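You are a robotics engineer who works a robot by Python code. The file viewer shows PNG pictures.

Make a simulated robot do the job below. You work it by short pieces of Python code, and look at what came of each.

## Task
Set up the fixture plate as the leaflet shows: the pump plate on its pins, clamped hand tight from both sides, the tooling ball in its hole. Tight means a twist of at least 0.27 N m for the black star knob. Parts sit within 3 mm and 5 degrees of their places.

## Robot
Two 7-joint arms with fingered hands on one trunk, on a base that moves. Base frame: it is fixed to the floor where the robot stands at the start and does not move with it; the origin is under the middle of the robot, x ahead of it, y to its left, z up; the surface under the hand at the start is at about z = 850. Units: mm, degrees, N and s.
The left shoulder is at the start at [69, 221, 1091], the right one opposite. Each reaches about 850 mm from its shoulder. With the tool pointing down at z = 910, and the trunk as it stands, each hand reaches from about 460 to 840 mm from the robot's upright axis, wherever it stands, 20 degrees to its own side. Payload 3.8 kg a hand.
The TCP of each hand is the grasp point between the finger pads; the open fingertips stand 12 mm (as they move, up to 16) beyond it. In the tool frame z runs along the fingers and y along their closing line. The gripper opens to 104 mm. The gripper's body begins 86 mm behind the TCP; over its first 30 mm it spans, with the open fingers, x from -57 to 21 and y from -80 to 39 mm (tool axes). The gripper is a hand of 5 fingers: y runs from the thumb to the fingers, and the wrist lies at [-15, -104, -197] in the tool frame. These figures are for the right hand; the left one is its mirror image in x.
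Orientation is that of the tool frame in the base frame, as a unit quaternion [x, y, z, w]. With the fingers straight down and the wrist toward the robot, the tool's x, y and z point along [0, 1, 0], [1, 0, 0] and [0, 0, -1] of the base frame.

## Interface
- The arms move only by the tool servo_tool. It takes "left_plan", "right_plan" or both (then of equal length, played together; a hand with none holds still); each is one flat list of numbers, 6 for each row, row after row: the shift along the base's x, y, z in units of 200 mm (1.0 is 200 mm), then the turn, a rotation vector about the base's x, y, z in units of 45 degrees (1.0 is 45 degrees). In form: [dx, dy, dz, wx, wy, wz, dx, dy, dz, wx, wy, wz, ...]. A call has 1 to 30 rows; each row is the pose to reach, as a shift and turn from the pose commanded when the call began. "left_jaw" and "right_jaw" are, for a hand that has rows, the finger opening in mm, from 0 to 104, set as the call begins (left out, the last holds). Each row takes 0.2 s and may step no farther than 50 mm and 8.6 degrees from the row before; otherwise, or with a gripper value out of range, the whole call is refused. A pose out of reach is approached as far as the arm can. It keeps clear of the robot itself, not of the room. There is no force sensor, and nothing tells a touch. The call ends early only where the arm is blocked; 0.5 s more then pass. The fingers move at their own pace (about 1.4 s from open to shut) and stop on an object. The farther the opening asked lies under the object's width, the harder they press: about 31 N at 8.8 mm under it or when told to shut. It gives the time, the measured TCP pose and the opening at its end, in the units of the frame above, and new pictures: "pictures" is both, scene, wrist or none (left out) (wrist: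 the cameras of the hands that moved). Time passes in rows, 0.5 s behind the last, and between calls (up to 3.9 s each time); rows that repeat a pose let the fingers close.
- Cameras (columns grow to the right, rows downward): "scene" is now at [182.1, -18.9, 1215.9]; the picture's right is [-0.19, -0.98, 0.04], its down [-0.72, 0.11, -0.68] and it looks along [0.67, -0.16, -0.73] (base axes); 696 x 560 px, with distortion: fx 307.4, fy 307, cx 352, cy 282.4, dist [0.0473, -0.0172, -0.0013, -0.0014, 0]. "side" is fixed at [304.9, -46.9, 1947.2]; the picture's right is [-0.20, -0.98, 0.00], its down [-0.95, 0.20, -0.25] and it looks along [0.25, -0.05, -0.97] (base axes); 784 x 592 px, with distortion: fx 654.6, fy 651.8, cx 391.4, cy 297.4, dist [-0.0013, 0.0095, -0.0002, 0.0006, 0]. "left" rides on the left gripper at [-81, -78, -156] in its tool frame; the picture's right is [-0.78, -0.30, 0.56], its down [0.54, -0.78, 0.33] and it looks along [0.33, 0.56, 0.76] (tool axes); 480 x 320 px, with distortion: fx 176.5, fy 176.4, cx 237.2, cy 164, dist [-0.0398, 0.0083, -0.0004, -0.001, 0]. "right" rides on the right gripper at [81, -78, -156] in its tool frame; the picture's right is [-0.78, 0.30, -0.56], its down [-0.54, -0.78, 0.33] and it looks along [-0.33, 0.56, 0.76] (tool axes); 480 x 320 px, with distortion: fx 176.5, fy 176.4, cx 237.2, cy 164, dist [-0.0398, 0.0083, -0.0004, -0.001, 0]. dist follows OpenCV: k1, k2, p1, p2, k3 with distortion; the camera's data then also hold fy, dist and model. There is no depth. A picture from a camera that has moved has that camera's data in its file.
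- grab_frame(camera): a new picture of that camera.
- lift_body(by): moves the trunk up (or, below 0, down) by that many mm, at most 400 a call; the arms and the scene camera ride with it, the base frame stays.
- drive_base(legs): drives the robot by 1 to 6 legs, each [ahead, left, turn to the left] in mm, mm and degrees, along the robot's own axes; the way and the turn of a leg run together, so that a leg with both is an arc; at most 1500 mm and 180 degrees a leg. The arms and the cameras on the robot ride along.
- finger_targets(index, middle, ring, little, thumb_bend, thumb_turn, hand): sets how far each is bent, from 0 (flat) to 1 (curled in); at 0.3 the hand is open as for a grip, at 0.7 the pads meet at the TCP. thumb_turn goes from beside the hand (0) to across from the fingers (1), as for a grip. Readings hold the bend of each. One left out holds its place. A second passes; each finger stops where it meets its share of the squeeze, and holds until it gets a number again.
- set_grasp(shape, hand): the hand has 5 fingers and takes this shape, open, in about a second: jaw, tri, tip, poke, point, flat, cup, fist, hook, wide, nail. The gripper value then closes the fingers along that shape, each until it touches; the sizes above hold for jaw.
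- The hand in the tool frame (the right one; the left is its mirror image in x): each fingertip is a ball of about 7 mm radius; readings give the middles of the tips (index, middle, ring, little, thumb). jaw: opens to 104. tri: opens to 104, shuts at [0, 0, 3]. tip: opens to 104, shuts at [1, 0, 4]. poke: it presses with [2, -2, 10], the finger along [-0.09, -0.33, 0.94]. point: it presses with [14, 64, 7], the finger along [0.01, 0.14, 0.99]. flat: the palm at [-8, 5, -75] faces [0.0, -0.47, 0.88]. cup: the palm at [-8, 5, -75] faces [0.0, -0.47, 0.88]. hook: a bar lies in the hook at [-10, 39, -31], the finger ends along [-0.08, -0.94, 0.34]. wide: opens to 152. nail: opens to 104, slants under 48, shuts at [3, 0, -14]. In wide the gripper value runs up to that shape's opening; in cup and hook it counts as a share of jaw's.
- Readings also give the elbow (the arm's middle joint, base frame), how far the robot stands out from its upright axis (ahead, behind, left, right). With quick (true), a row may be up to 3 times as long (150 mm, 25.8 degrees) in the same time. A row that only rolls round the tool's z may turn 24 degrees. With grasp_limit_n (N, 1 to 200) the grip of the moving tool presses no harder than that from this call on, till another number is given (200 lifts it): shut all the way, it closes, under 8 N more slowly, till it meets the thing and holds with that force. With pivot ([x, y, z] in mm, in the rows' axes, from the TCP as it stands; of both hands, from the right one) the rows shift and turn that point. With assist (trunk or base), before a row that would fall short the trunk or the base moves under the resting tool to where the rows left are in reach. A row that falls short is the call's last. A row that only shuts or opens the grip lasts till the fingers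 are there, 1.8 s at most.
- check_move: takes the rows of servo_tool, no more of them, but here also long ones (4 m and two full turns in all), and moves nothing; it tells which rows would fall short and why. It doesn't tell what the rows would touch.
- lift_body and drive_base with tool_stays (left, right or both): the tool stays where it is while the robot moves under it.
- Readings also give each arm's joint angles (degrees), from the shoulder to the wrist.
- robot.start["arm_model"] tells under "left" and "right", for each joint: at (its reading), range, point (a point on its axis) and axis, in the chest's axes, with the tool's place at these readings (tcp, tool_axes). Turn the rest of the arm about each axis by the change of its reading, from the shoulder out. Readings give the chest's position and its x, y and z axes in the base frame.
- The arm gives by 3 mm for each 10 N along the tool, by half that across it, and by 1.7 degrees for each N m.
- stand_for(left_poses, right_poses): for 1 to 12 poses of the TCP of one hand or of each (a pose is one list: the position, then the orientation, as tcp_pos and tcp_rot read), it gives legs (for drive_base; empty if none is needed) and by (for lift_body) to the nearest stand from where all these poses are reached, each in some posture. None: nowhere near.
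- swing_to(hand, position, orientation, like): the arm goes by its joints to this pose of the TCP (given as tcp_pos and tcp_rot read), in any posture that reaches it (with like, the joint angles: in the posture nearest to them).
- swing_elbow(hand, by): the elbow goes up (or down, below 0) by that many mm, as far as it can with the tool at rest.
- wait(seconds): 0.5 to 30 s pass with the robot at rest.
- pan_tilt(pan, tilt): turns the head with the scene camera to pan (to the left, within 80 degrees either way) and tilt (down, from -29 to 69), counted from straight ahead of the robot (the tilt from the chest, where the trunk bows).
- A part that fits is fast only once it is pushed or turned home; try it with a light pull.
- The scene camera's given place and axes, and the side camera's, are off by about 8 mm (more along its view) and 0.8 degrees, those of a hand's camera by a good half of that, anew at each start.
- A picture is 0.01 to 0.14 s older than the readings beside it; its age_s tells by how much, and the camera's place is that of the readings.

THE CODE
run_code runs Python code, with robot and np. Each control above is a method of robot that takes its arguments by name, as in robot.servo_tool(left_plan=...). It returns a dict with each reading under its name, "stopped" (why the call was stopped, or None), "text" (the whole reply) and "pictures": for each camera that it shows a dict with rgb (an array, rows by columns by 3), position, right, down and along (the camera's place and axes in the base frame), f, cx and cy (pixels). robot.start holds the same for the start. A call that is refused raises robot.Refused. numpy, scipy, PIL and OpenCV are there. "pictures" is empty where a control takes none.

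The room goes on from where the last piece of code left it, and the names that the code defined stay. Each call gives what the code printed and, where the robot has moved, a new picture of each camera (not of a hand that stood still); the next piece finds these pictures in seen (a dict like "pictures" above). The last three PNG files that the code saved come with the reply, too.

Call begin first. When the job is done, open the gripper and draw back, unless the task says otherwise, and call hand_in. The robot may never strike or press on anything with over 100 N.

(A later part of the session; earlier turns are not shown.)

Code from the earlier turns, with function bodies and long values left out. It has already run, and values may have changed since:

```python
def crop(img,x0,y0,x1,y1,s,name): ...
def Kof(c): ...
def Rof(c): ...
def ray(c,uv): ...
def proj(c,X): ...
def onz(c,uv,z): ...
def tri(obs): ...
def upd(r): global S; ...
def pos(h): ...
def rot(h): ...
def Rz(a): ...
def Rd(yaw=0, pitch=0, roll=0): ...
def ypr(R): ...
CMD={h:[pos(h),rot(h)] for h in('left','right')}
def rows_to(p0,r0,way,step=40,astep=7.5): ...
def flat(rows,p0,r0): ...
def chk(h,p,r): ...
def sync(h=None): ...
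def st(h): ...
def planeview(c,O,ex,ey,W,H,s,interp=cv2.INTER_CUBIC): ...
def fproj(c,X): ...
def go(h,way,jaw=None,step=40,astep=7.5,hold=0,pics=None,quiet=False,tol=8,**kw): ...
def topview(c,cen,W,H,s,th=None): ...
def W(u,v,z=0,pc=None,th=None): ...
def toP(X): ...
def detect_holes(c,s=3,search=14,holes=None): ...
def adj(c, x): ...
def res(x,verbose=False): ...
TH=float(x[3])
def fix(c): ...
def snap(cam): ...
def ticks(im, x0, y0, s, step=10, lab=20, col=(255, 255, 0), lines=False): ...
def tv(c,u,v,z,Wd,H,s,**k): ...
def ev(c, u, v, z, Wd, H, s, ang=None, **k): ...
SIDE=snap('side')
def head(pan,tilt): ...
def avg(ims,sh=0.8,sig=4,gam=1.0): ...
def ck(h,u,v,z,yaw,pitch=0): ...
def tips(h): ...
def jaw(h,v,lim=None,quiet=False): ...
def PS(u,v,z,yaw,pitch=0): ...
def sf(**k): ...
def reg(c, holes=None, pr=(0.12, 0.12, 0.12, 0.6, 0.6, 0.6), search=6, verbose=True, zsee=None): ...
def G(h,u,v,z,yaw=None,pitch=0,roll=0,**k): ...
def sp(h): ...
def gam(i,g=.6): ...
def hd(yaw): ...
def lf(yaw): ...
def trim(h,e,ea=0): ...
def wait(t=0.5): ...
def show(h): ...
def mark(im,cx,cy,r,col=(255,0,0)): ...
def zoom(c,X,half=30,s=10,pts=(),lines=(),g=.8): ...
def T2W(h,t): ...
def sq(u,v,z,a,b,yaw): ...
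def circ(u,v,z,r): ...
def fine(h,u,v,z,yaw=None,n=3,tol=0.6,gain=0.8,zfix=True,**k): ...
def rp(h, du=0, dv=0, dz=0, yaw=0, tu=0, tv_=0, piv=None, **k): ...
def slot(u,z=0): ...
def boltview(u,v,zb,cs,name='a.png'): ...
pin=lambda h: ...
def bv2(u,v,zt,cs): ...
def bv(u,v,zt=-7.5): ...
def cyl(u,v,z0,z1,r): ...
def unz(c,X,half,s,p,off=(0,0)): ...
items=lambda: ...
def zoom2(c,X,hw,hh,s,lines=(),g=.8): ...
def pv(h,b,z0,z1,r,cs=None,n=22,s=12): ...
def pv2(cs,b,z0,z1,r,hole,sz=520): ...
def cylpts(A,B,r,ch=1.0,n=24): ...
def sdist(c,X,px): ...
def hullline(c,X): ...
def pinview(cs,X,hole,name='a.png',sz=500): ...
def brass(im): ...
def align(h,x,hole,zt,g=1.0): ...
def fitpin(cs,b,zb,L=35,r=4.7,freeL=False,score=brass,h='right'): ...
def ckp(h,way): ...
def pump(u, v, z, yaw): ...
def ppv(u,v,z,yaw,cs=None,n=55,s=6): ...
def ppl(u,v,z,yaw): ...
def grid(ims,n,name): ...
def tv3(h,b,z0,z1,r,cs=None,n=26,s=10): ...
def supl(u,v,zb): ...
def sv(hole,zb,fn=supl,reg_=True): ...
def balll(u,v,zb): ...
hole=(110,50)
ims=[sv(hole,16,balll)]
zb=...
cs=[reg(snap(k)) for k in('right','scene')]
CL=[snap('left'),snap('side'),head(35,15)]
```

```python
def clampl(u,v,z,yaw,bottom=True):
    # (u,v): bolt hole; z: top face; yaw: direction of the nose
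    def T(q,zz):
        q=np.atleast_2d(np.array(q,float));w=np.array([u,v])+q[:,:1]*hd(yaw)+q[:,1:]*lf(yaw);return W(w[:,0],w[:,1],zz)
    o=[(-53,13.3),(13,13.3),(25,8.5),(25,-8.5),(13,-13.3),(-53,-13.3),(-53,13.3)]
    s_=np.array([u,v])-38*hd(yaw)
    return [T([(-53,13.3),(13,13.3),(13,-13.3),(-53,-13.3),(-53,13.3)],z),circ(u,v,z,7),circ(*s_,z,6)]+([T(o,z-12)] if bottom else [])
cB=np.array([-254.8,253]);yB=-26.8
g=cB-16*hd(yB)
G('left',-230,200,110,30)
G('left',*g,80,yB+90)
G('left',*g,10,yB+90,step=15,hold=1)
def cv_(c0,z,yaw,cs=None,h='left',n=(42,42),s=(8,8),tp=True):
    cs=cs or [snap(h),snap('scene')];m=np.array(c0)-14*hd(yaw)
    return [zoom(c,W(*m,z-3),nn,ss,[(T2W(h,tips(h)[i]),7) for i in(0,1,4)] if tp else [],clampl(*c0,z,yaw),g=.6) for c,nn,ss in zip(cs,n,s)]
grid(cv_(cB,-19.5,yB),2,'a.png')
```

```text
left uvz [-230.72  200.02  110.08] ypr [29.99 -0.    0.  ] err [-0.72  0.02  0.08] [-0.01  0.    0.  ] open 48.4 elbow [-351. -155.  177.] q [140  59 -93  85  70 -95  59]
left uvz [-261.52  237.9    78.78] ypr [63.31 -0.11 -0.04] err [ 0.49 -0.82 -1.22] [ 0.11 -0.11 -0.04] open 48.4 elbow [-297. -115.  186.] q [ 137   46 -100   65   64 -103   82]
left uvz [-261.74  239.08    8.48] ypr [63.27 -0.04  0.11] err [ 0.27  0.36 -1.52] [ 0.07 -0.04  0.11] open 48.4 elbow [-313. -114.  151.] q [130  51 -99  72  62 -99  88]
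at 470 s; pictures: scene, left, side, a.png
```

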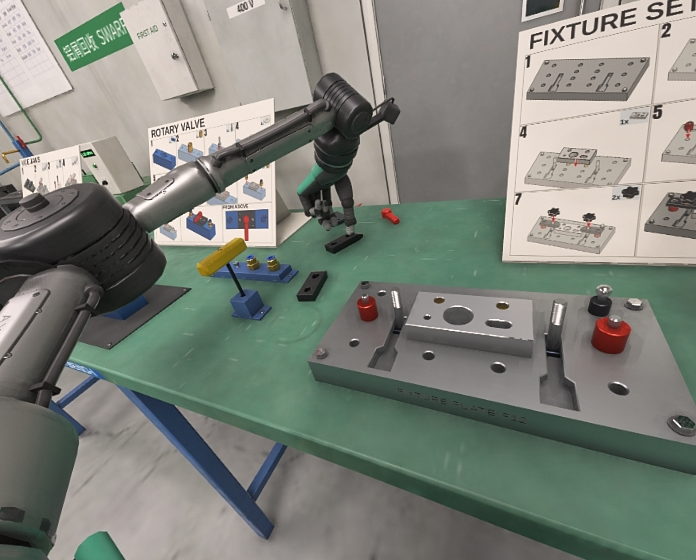

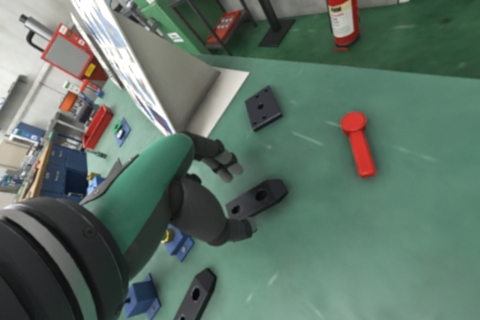

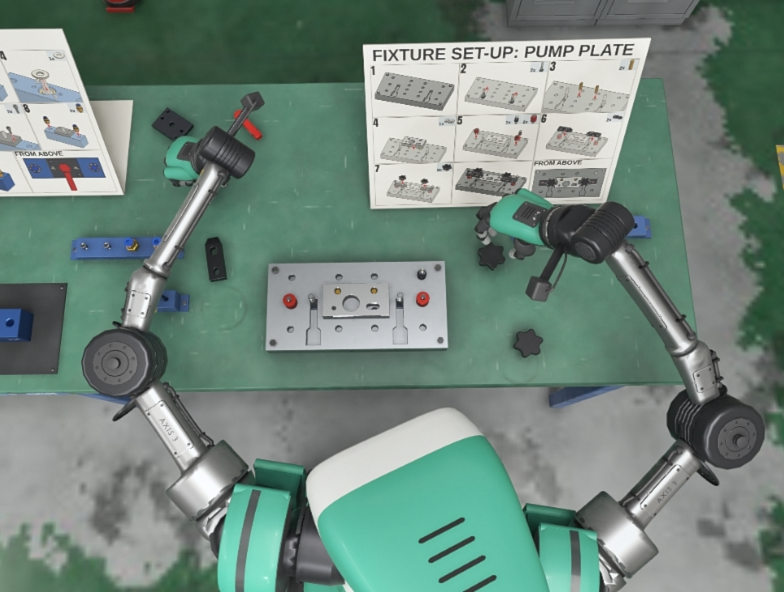

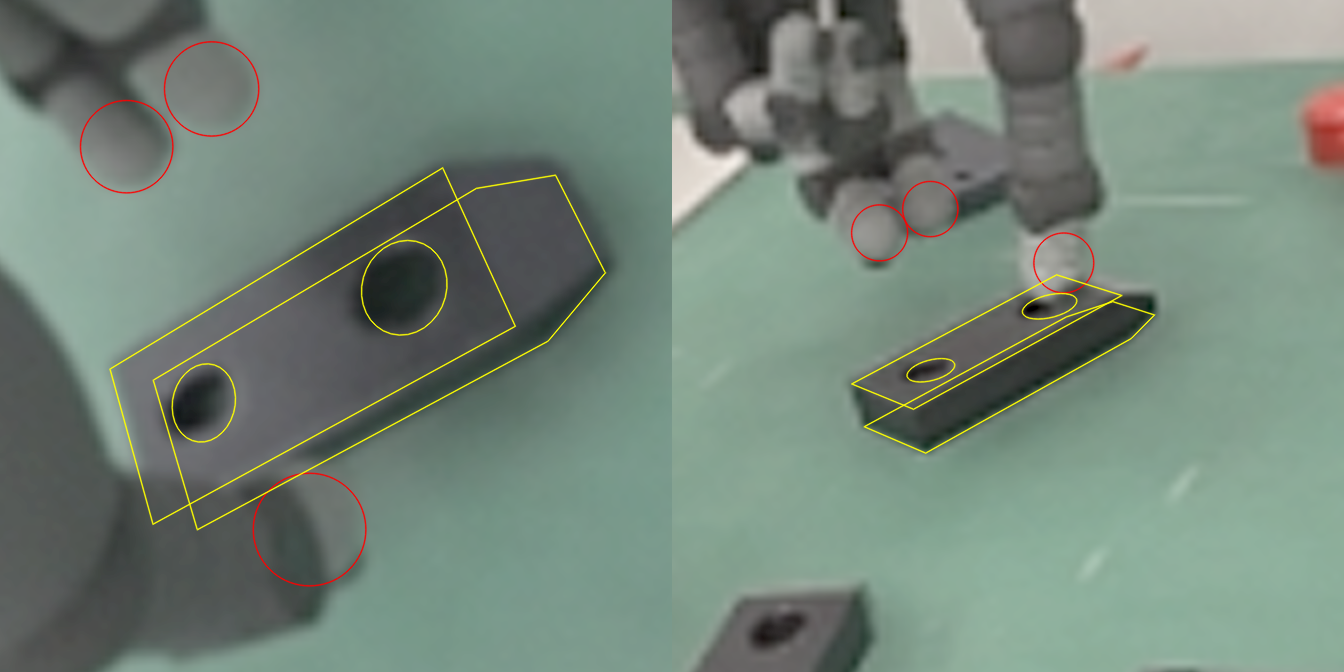

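```python
upd(robot.swing_elbow(hand='left',by=25));sp('left')
trim('left',[0,0,-0.9])
G('left',*g,-16,step=8,hold=1);show('left')
G('left',*g,-19.7,step=2,hold=1);show('left')
jaw('left',0,lim=6);jaw('left',0,lim=18)
ims=cv_(cB,-19.5,yB,n=(36,36),s=(6,6),tp=False)
rp('left',0,0,10,step=2.5,hold=1);show('left')
ims+=cv_(cB,-9.5,yB,n=(36,36),s=(6,6),tp=False)
grid(ims,4,'a.png')
```

```text
left uvz [-261.53  239.02    8.88] ypr [63.27 -0.04  0.11] err [ 0.49  0.3  -1.12] [ 0.07 -0.04  0.11] open 48.4 elbow [-313. -114.  151.] q [130  51 -99  72  62 -99  88]
left uvz [-261.45  238.62  -15.22] ypr [63.27  0.11  0.04] err [ 0.56 -0.1   0.78] [0.07 0.11 0.04] open 48.4 elbow [-321. -115.  145.] q [128  52 -99  74  61 -98  90]
    tri open 48.4 I [-8.3 32.4  4.6] M [ 8.1 31.9  4. ] T [ -1.  -32.4   2.9] [0.51, 0.51, 0.95, 0.96, 0.53, 1.0]
left uvz [-261.53  239.02  -19.02] ypr [63.27  0.11  0.04] err [0.49 0.3  0.68] [0.07 0.11 0.04] open 48.4 elbow [-320. -114.  142.] q [127  52 -99  74  61 -97  90]
    tri open 48.4 I [-8.3 32.4  4.6] M [ 8.1 31.9  4. ] T [ -1.  -32.4   2.9] [0.51, 0.51, 0.95, 0.96, 0.52, 1.0]
tri 0 -> 32.7 [[-8.4, 24.1, 4.1], [8.2, 22.7, 3.0], [24.8, -6.8, -55.0], [35.8, -8.1, -61.1], [-0.4, -25.6, 3.8]] [0.57, 0.58, 0.95, 0.96, 0.58, 1.0] {} None
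tri 0 -> 24.9 [[-7.6, 18.7, 4.1], [9.0, 17.9, 2.3], [24.2, -6.9, -58.0], [35.9, -8.0, -64.2], [-0.8, -18.7, 3.6]] [0.61, 0.62, 0.97, 0.98, 0.6, 1.0] {} None
left uvz [-261.79  238.25   -9.22] ypr [63.27 -0.04  0.11] err [ 0.22 -0.47  0.48] [ 0.07 -0.04  0.11] open 23.3 elbow [-319. -115.  141.] q [128  51 -99  74  61 -98  89]
    tri open 23.3 I [-7.6 18.7  4.1] M [ 7.9 17.7  2.5] T [ -0.8 -18.7   3.6] [0.62, 0.62, 1.0, 1.0, 0.61, 1.0]
at 476 s; pictures: scene, left, side, a.png
```

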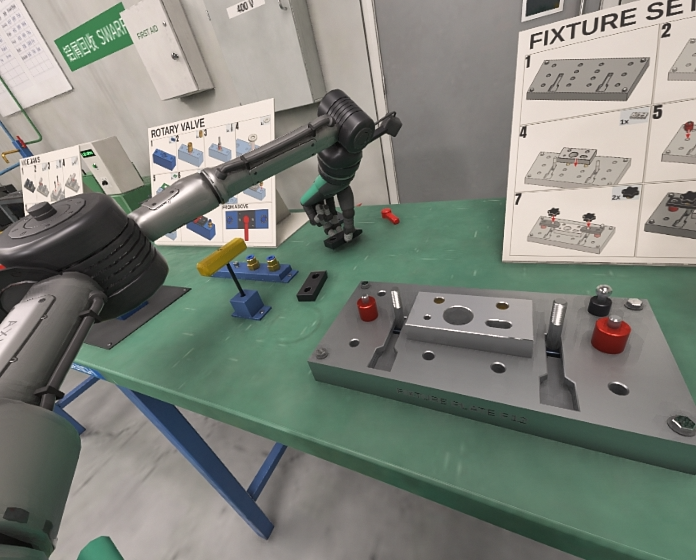

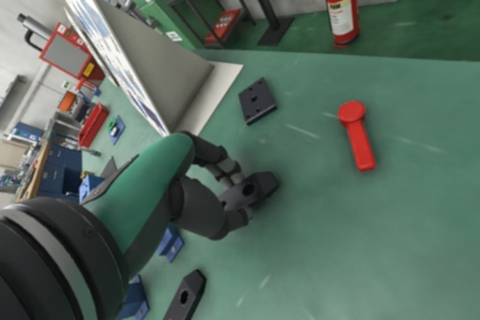

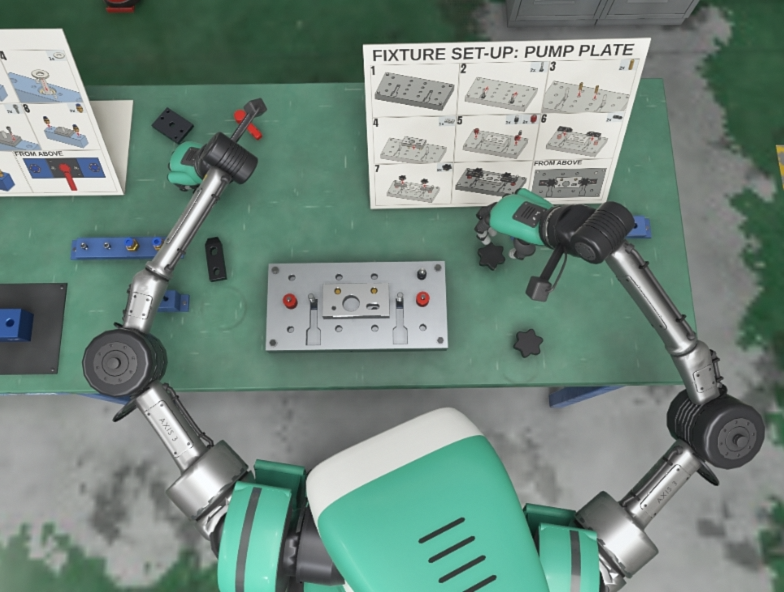

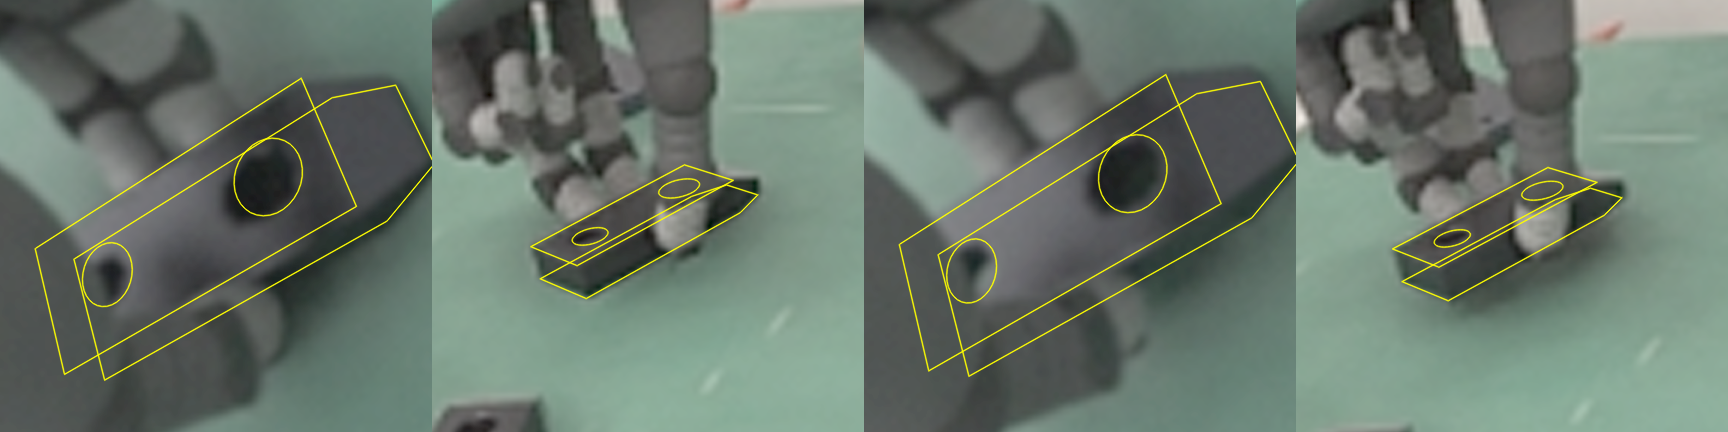

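```python
G('left',*g,100,step=15)
upd(robot.pan_tilt(pan=28,tilt=18))
G('left',-170,130,105,30,step=25,astep=6)
G('left',-88,5,100,0,step=25,astep=6)
G('left',-88,5,62,0,step=10,hold=1);show('left')
G('right',90,105,95,55)
cs=[reg(snap(k)) for k in('left','scene','right')]
def cvt(side,z,cs,n=(42,52,36),s=(7,6,8)):
    return [zoom(c,W(side*86,5,z-8),nn,ss,[],clampl(side*72,5,z,side*90),g=.6) for c,nn,ss in zip(cs,n,s)]
grid(cvt(-1,61.7,cs),3,'a.png')
```

```text
left uvz [-261.27  239.27  100.38] ypr [63.27 -0.04  0.11] err [0.74 0.55 0.38] [ 0.07 -0.04  0.11] open 23.3 elbow [-297. -109.  182.] q [ 136   45  -94   62   60 -106   78]
left uvz [-169.77  130.45  105.38] ypr [30.24  0.15  0.39] err [0.23 0.45 0.38] [0.24 0.15 0.39] open 23.2 elbow [-360. -160.  172.] q [ 141   62  -90  104   72 -105   73]
left uvz [-87.88   5.09  99.18] ypr [ 0.06 -0.01  0.16] err [ 0.12  0.09 -0.82] [ 0.06 -0.01  0.16] open 21.8 elbow [-386. -197.  163.] q [144  70 -82 129  89 -99  66]
left uvz [-87.81   4.7   61.18] ypr [ 0.22 -0.09  0.07] err [ 0.19 -0.3  -0.82] [ 0.22 -0.09  0.07] open 21.9 elbow [-393. -201.  146.] q [140  73 -84 134  85 -96  68]
    tri open 21.9 I [-8.9 18.3  3.6] M [ 8.9 19.1  4.2] T [  0.6 -18.9   2. ] [0.62, 0.61, 1.0, 1.0, 0.62, 1.0]
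right uvz [ 90.7  105.39  94.08] ypr [55.07 -0.26  0.02] err [ 0.7   0.39 -0.92] [ 0.07 -0.26  0.02] open 31.1 elbow [ 403. -151.  161.] q [125  18 -74  76 100 -76  -3]
reg left 6 rms 0.07 plate seen off by [ 0.07 -1.02] cam shift [ 0.93 -0.17 -0.26]
reg scene 7 rms 0.18 plate seen off by [-0.   -0.03] cam shift [-0.57  0.31 -0.25]
reg right 8 rms 0.1 plate seen off by [0.46 0.48] cam shift [-0.57  0.21  0.68]
at 486 s; pictures: scene, right, left, side, a.png
```

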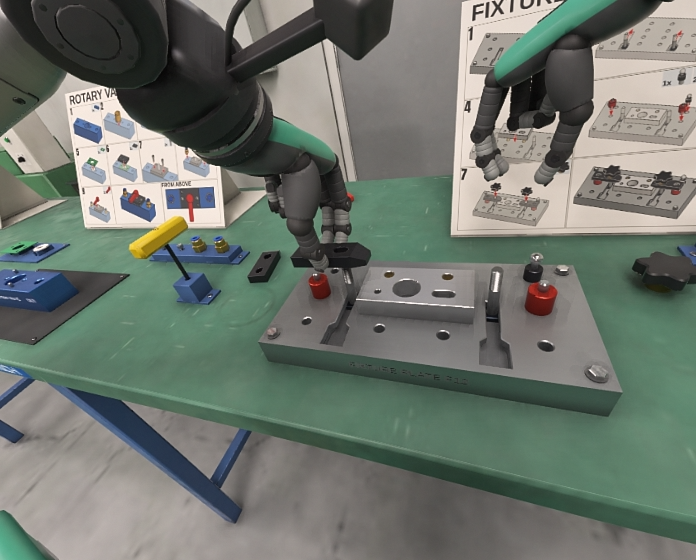

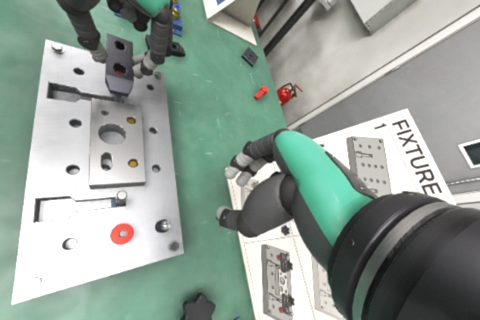

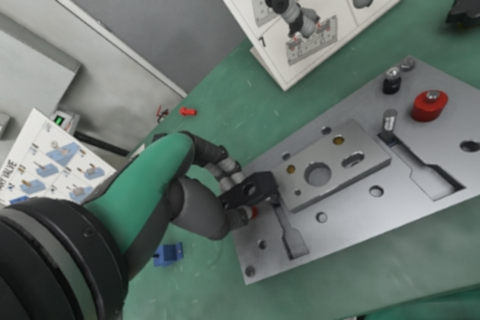

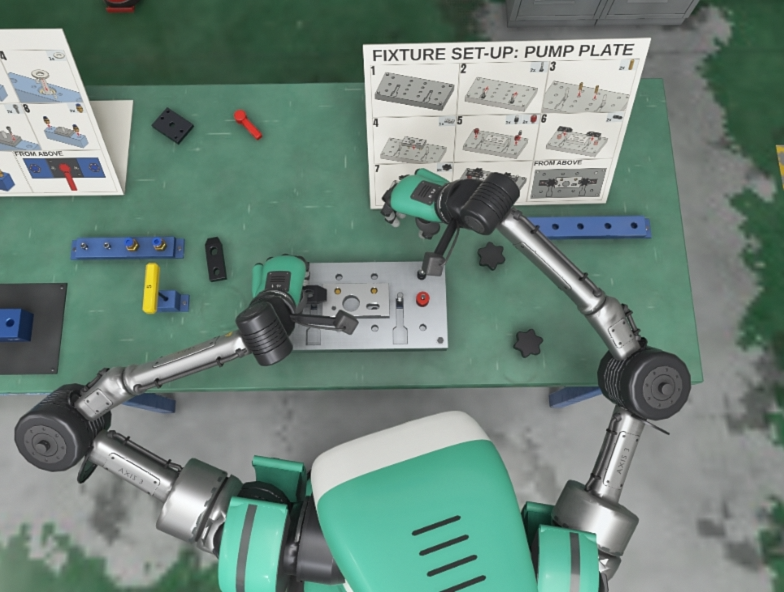

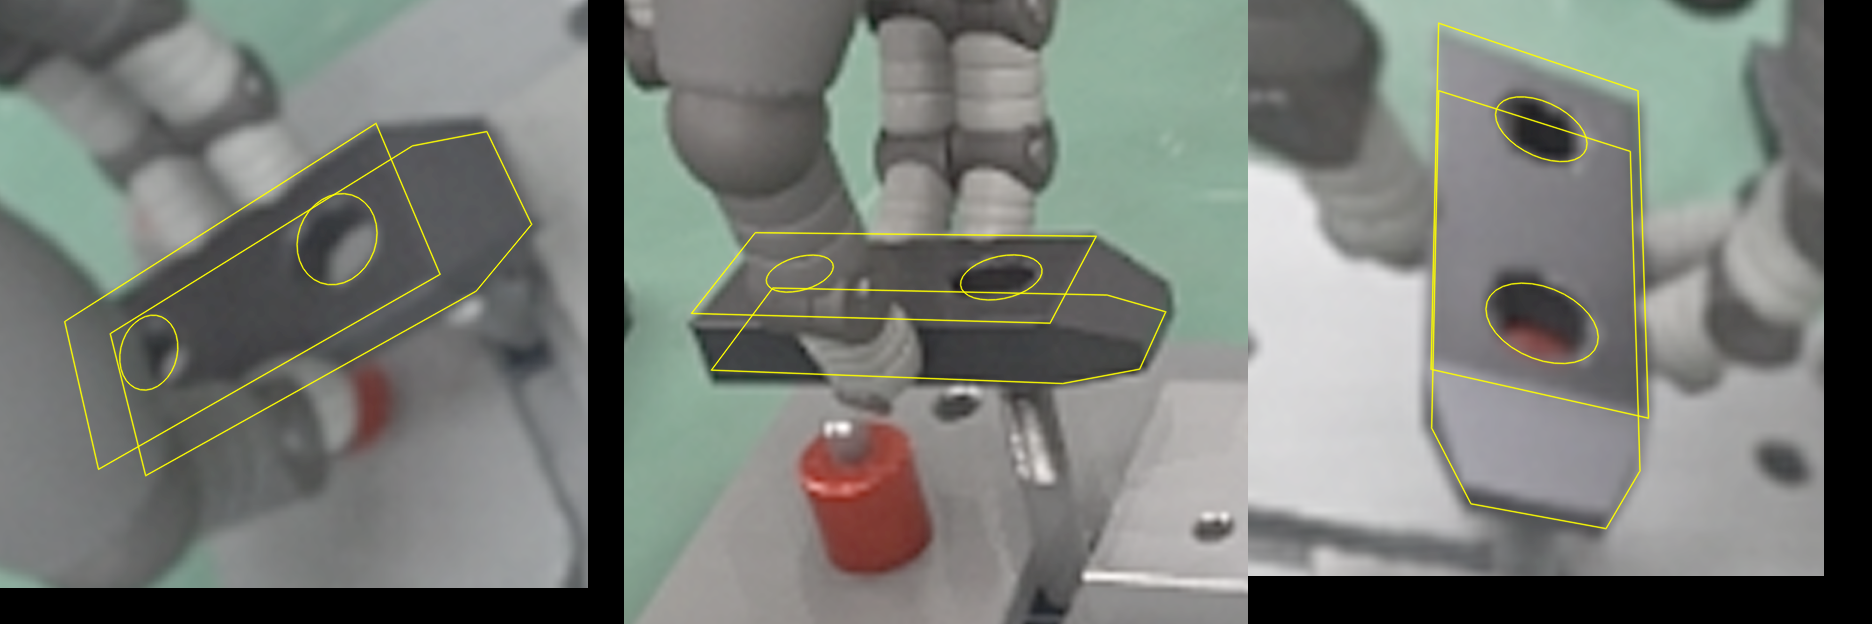

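```python
ims=[];z=60.5
rp('left',-0.2,0.3,0)
for dz in(-5,-5,-6,-4):
    z+=dz;rp('left',0,0,dz,step=1.5,hold=1);show('left')
    ims.append(cvt(-1,z,[reg(snap('scene'),verbose=False),snap('right')],n=(46,30),s=(5,7)))
grid([a for a,b in ims]+[b for a,b in ims],4,'a.png')
```

```text
left uvz [-88.61   5.16  61.88] ypr [ 0.22 -0.09  0.07] err [-0.41 -0.14 -0.12] [ 0.22 -0.09  0.07] open 22.1 elbow [-393. -202.  153.] q [143  73 -86 134  85 -95  68]
left uvz [-87.71   5.22  57.18] ypr [ 0.22 -0.25  0.06] err [ 0.49 -0.08  0.18] [ 0.22 -0.25  0.06] open 22.1 elbow [-394. -203.  148.] q [142  73 -87 134  84 -95  68]
    tri open 22.1 I [-8.9 18.3  3.6] M [ 8.1 18.6  4.2] T [  0.1 -18.8   2.7] [0.62, 0.61, 1.0, 1.0, 0.61, 1.0]
left uvz [-88.17   6.05  52.58] ypr [ 0.22 -0.25  0.06] err [0.03 0.75 0.58] [ 0.22 -0.25  0.06] open 22.1 elbow [-394. -203.  145.] q [142  73 -87 135  84 -94  69]
    tri open 22.1 I [-8.9 18.3  3.6] M [ 8.1 18.6  4.2] T [  0.1 -18.8   2.7] [0.62, 0.61, 1.0, 1.0, 0.61, 1.0]
left uvz [-87.47   5.57  46.88] ypr [ 0.22 -0.09  0.07] err [0.73 0.27 0.88] [ 0.22 -0.09  0.07] open 22.1 elbow [-398. -204.  146.] q [141  74 -87 135  83 -94  69]
    tri open 22.1 I [-8.9 18.3  3.6] M [ 8.1 18.6  4.2] T [  0.1 -18.8   2.7] [0.62, 0.61, 1.0, 1.0, 0.61, 1.0]
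left uvz [-87.51   5.26  43.58] ypr [ 0.22 -0.09  0.07] err [ 0.69 -0.04  1.58] [ 0.22 -0.09  0.07] open 22.1 elbow [-396. -204.  141.] q [141  74 -88 136  83 -93  69]
    tri open 22.1 I [-8.9 18.3  3.6] M [ 8.1 18.6  4.2] T [  0.1 -18.8   2.7] [0.62, 0.61, 1.0, 1.0, 0.61, 1.0]
at 491 s; pictures: scene, left, side, a.png
```

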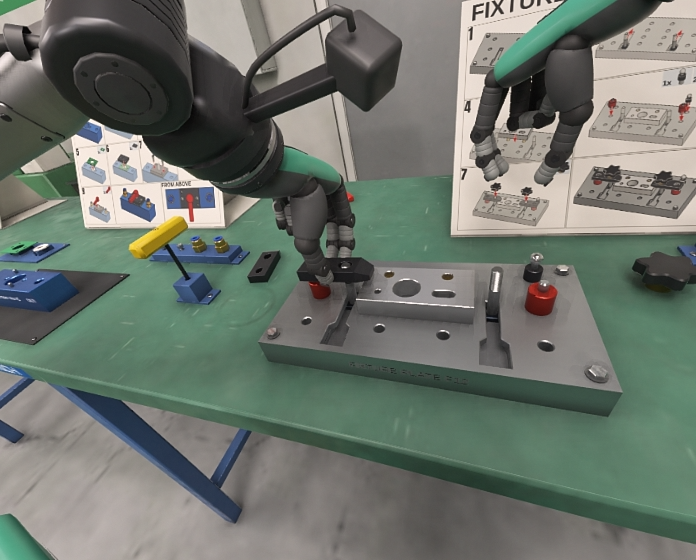

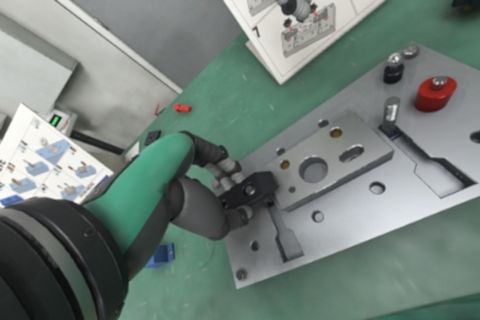

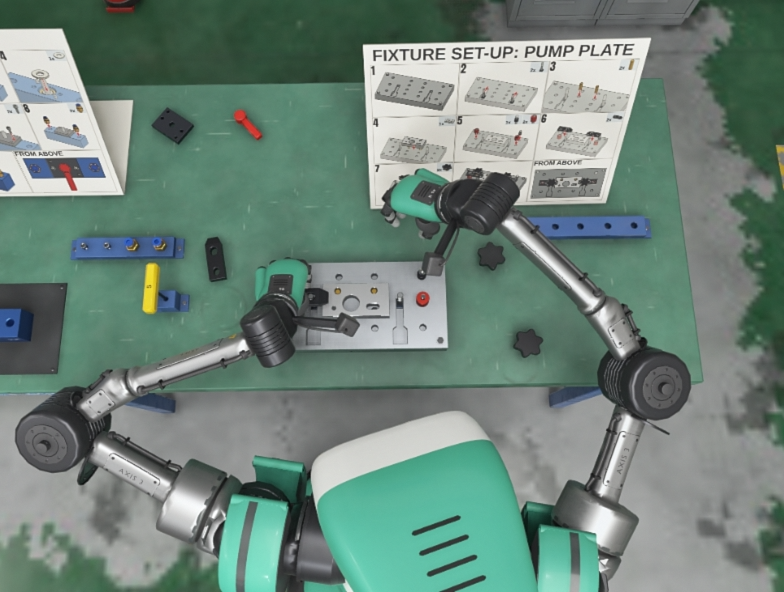

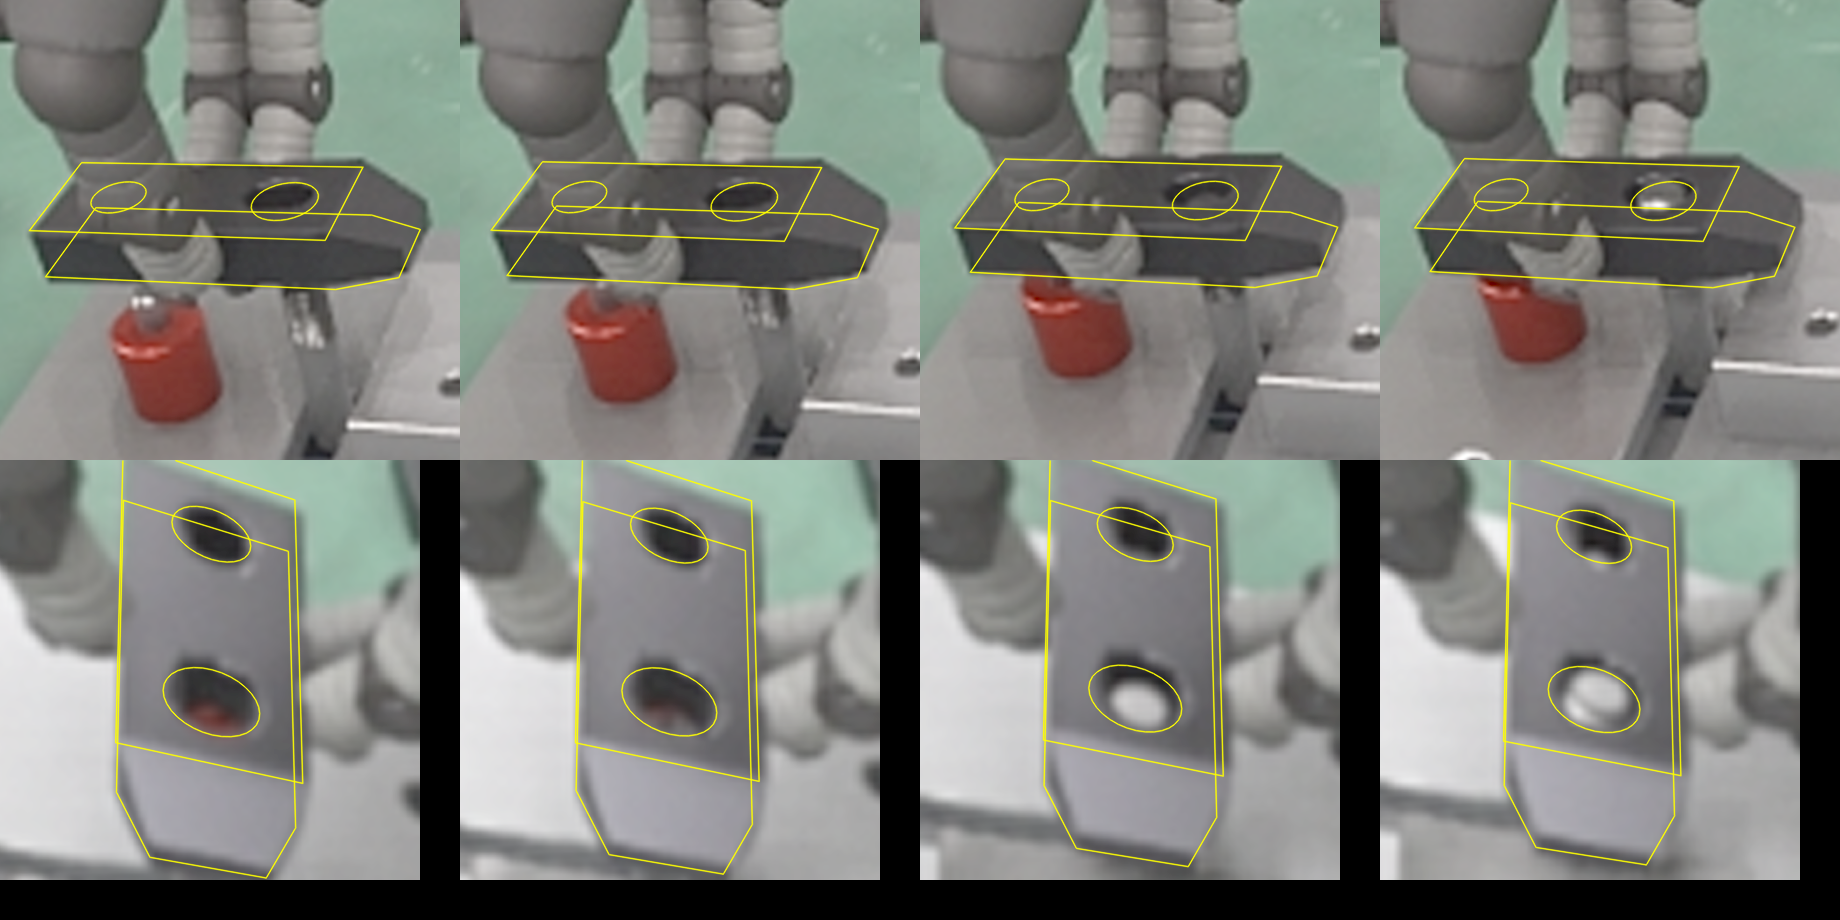

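```python
ims=[];z=42.3
rp('left',-0.3,-0.4,0)
for dz in(-4,-4.3):
    z+=dz;rp('left',0,0,dz,step=1.3,hold=1);show('left')
    ims.append(cvt(-1,z,[reg(snap('scene'),verbose=False),snap('right')],n=(46,30),s=(6,9)))
grid([a for a,b in ims]+[b for a,b in ims],2,'a.png')
```

```text
left uvz [-88.07   4.44  42.28] ypr [ 0.22 -0.09  0.07] err [ 0.43 -0.46  0.28] [ 0.22 -0.09  0.07] open 22.1 elbow [-399. -211.  142.] q [141  74 -88 136  83 -93  69]
left uvz [-88.46   6.    38.68] ypr [ 0.22 -0.09  0.07] err [0.04 1.1  0.68] [ 0.22 -0.09  0.07] open 22.1 elbow [-398. -207.  141.] q [140  74 -88 136  82 -93  69]
    tri open 22.1 I [-8.9 18.3  3.6] M [ 8.7 17.7  4.5] T [  0.1 -18.8   2.7] [0.62, 0.62, 1.0, 1.0, 0.61, 1.0]
left uvz [-88.45   3.76  34.78] ypr [0.22 0.07 0.09] err [ 0.05 -1.14  1.08] [0.22 0.07 0.09] open 22.2 elbow [-400. -208.  138.] q [140  75 -88 137  81 -93  70]
    tri open 22.2 I [-8.2 18.5  3.7] M [ 8.7 17.7  4.5] T [  0.1 -18.8   2.7] [0.62, 0.62, 1.0, 1.0, 0.61, 1.0]
at 494 s; pictures: scene, left, side, a.png
```

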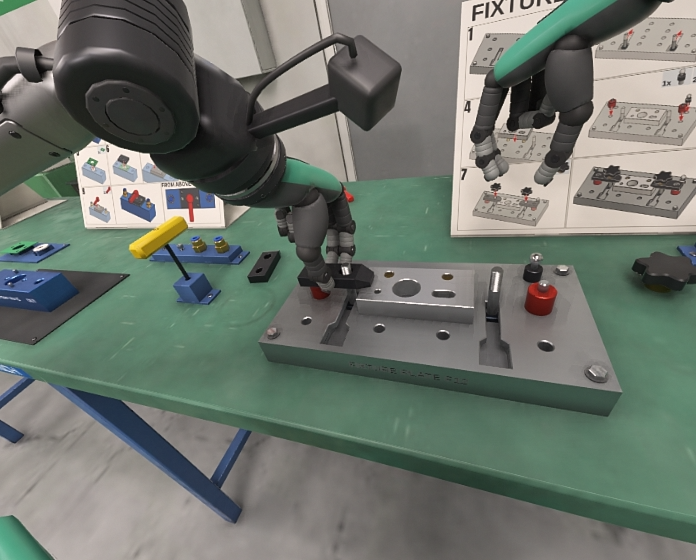

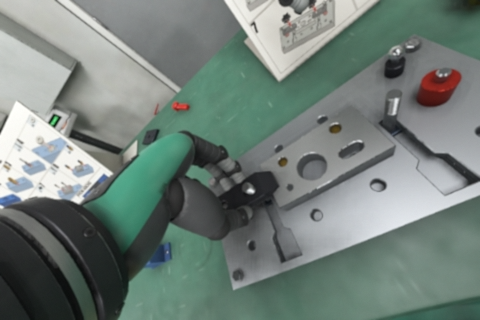

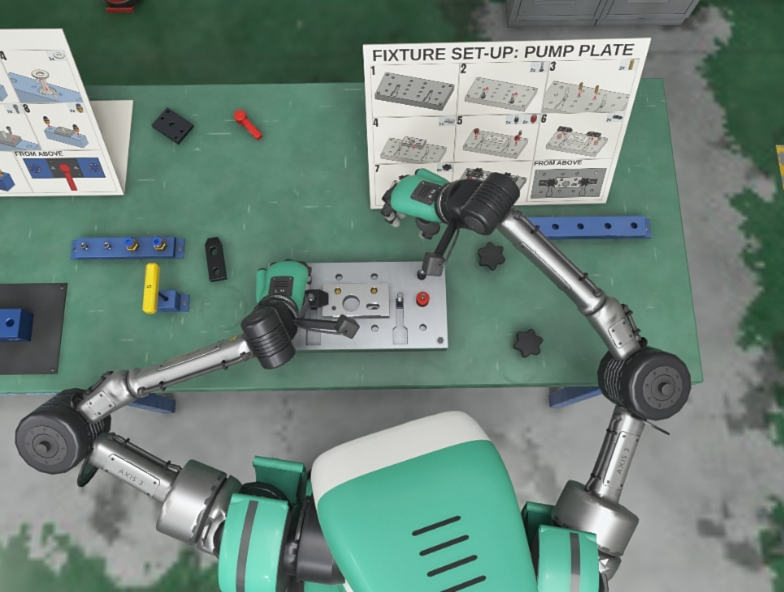

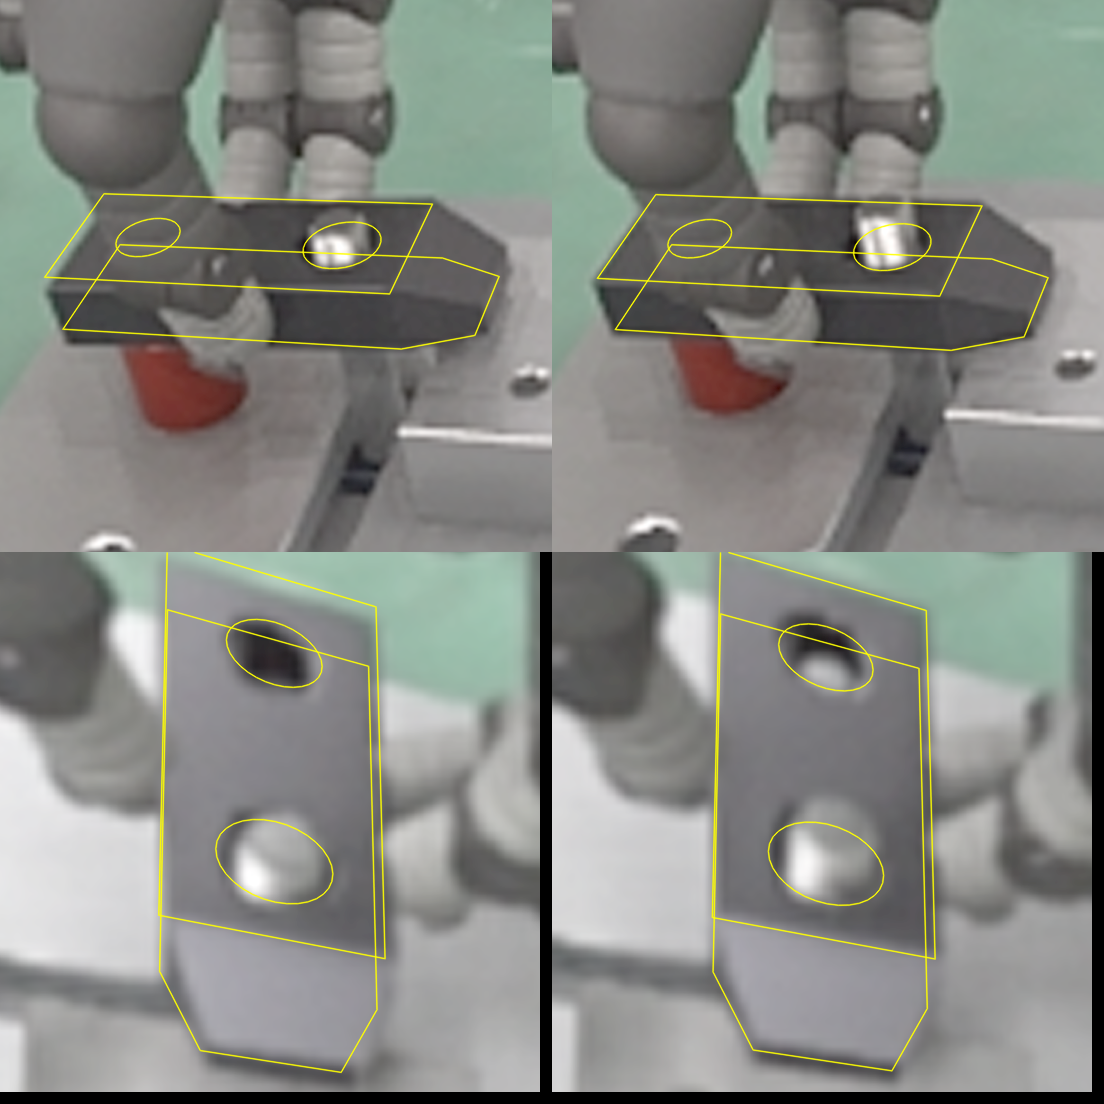

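```python
rp('left',0,0,-0.5,hold=1)
jaw('left',48);wait(0.5)
rp('left',0,0,75,step=12)
G('right',260,70,110,40)
cA=np.array([-250.2,105.9]);yA=10.5;g=cA-16*hd(yA)
ckp('left',[(*g,120,40),(*g,120,yA+90),(*g,-20,yA+90),(*g,60,yA+90),(-120,170,60,yA+90),(-120,170,-20,yA+90)])
G('left',-190,90,120,40)
c=reg(snap('scene'));ims=cvt(-1,34,[c],n=(46,),s=(7,))
G('left',*g,120,70)
G('left',*g,100,yA+90)
G('left',*g,40,yA+90,step=15,hold=1)
grid(ims+cv_(cA,-19.5,yA,n=(40,40),s=(7,7)),3,'a.png')
```

```text
left uvz [-88.55   3.74  34.78] ypr [ 0.22 -0.01  0.16] err [-0.05 -1.16  1.58] [ 0.22 -0.01  0.16] open 22.3 elbow [-400. -208.  138.] q [140  75 -88 137  81 -93  70]
tri 48 -> 47.6 [[-8.7, 31.0, 3.7], [9.2, 30.7, 3.8], [25.0, -7.0, -55.5], [37.3, -7.9, -63.3], [0.0, -31.9, 2.0]] [0.51, 0.52, 0.96, 0.97, 0.51, 1.0] {} None
left uvz [-87.52   6.38 108.28] ypr [0.22 0.07 0.09] err [0.98 1.48 0.08] [0.22 0.07 0.09] open 47.7 elbow [-385. -193.  171.] q [ 146   69  -83  127   90 -100   66]
right uvz [260.42  71.05 108.88] ypr [40.2  -0.04 -0.16] err [ 0.42  1.05 -1.12] [ 0.2  -0.04 -0.16] open 31.1 elbow [ 514. -232.  150.] q [124  45 -70  93 100 -81   2]
left hand would fall short: row 2, 3 (row 2: joint 1, 6 at its end (1 is at the shoulder); short by 2.0 mm and 30.0 degrees; another posture of the arm reaches the last pose; with assist the robot looks for a place from which the rows are in reach)
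left uvz [-190.32   90.28  120.28] ypr [40.1   0.12  0.47] err [-0.32  0.28  0.28] [0.1  0.12 0.47] open 47.7 elbow [-373. -178.  178.] q [ 145   64  -90  108   74 -114   81]
reg scene 7 rms 0.16 plate seen off by [-0.11  0.01] cam shift [-0.25  0.29 -0.51]
left uvz [-247.52   91.47  121.18] ypr [70.01 -0.28  0.16] err [-0.24  1.3   1.18] [ 0.01 -0.28  0.16] open 47.7 elbow [-358. -201.  229.] q [ 169   58 -124   99   83 -116  102]
!! None {'left hand out of reach, approached as far as the arm can': 'row 1 (row 1: joint 1, 6 at its end (1 is at the shoulder); short by 3.0 mm and 5.0 degrees)'}
left [ 707.9  190.  1000.8] ypr [60.2  -0.25  0.05] open 47.7 cmd-err [ 0.32 -0.91 19.98] [ -0.23   0.12 -29.69] q [168.6, 58.2, -123.6, 99.0, 83.0, -115.7, 103.0]
clock: 503.4
left_tcp_pos: [707.9, 190.0, 1000.8]
left_tcp_rot: [0.257, 0.966, -0.002, -0.001]
left_opening: 47.7
left_shape: tri
left_bend: [0.51, 0.52, 0.95, 0.96, 0.51, 1.0]
left_fingertips: [[-8.7, 31.0, 3.7], [9.2, 30.7, 3.8], [25.3, -6.3, -55.8], [36.4, -8.7, -61.6], [0.0, -31.9, 2.0]]
left_jo
Traceback (most recent call last):
  File "code86", line 11, in <module>
    G('left',*g,100,yA+90)
    ~^^^^^^^^^^^^^^^^^^^^^
  File "code17", line 12, in G
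    r=go(h,(W(u,v,z),R),**k);sp(h);return r
  File "code8", line 19, in go
    print(r['text'][:300]); sync(h); raise RuntimeError('stopped')
                                     ^^^^^^^^^^^^^^^^^^^^^^^^^^^^^
RuntimeError: stopped
at 503 s; pictures: scene, right, left, side
```

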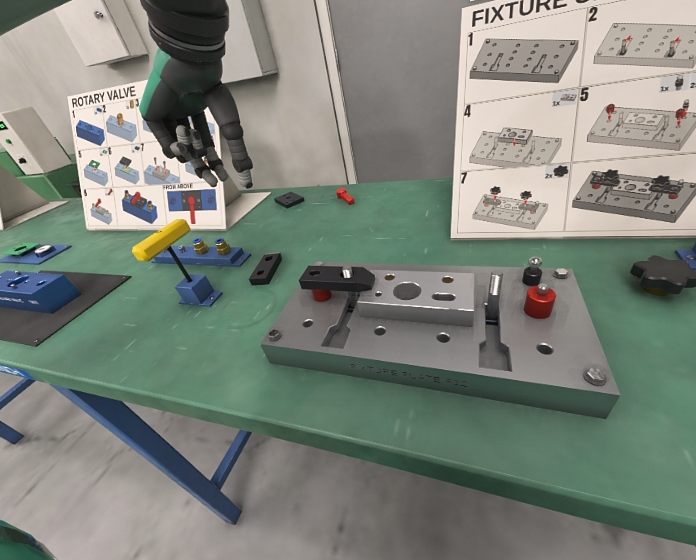

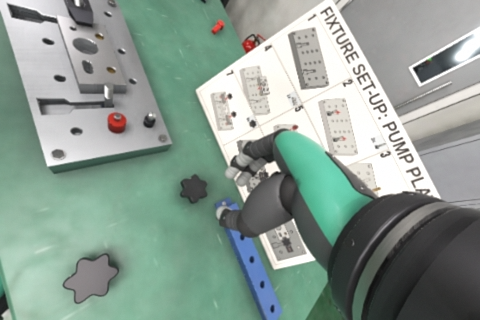

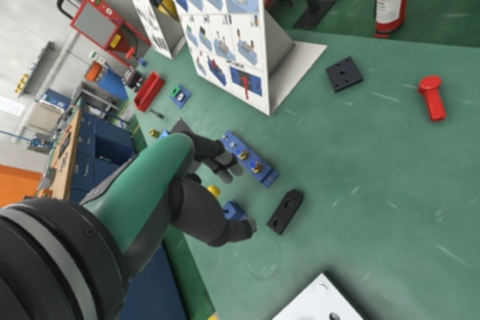

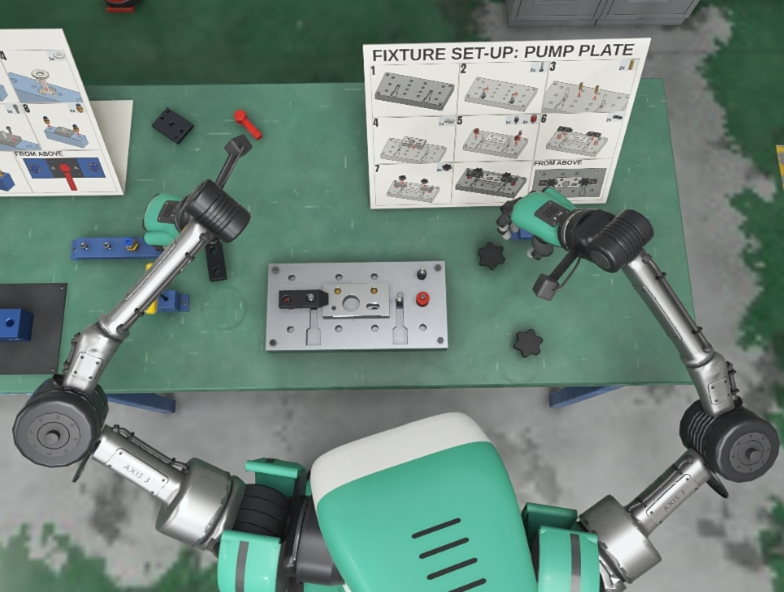

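```python
def ckp(h,way):
    rows=[(W(*w[:3]),Rd(TH+w[3],*(w[4:]))) for w in way]
    r=robot.check_move(**{h+'_plan':flat(rows,*CMD[h])});t=r['text'].split('\n')[0][:330];print(t);return t.startswith('every')
sp('left')
ckp('left',[(*g,40,70),(*g,20,yA+90),(*g,-20,yA+90)])
ckp('left',[(*g,40,70),(*g,20,yA+90,8),(*g,-20,yA+90,8)])
ckp('left',[(*g,40,70),(*g,20,yA+90,0,-10),(*g,-20,yA+90,0,-10)])
ckp('left',[(*g,40,70),(*g,20,yA+90,0,10),(*g,-20,yA+90,0,10)])
ckp('left',[(*g,130,0),(*g,130,yA-90),(*g,-20,yA-90)])
```

```text
left uvz [-246.45   90.65  119.98] ypr [70.81 -0.25  0.05] err [-0.  0.  0.] [0. 0. 0.] open 47.7 elbow [-359. -200.  231.] q [ 169   58 -124   99   83 -116  103]
every row is in reach
every row is in reach
every row is in reach
every row is in reach
every row is in reach
at 503 s; pictures: scene, side
```

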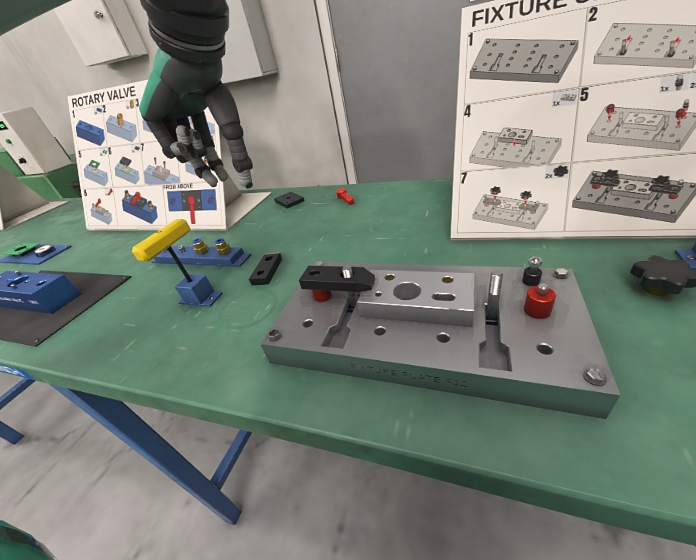

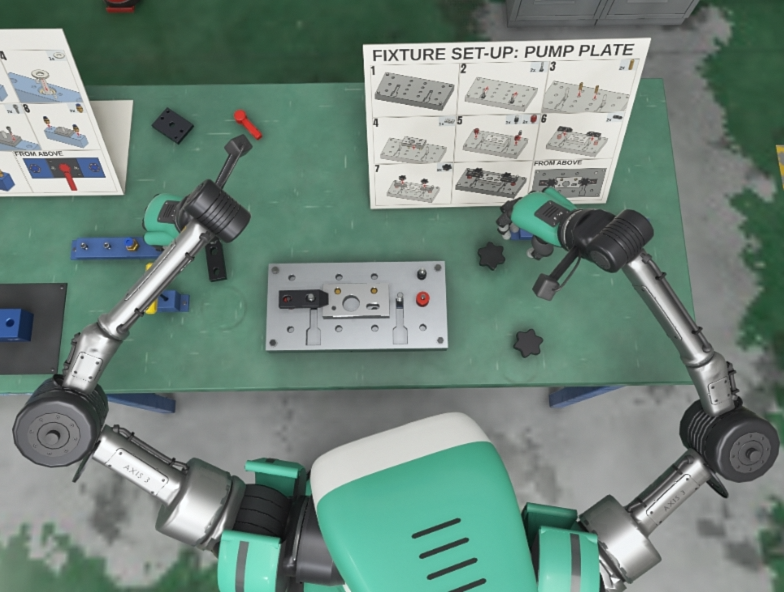

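```python
way=[(-225,95,50,70),(-225,95,15,yA+90),(*g,5,yA+90)]
if ckp('left',way+[(*g,-20,yA+90),(*g,-5,yA+90),(-190,150,0,yA+90),(-130,170,0,yA+90),(-130,170,-20,yA+90)]):
    for w in way: G('left',*w,step=20,hold=1)
    grid(cv_(cA,-19.5,yA,n=(40,40),s=(8,8)),2,'a.png')
```

```text
every row is in reach
left uvz [-225.37   95.42   48.18] ypr [70.34  0.31 -0.27] err [-0.37  0.42 -1.82] [ 0.34  0.31 -0.27] open 47.7 elbow [-362. -186.  204.] q [ 159   61 -121  107   80 -112  112]
left uvz [-225.23   95.75   15.38] ypr [100.38   0.23   0.  ] err [-0.23  0.75  0.38] [-0.12  0.23  0.  ] open 47.7 elbow [-327. -157.  222.] q [ 156   51 -129   96   93 -116  140]
left uvz [-246.61   90.42    3.28] ypr [100.27   0.23   0.  ] err [ 0.67  0.25 -1.72] [-0.23  0.23  0.  ] open 47.7 elbow [-344. -167.  214.] q [ 158   54 -132   98   91 -115  138]
at 507 s; pictures: scene, left, side, a.png
```

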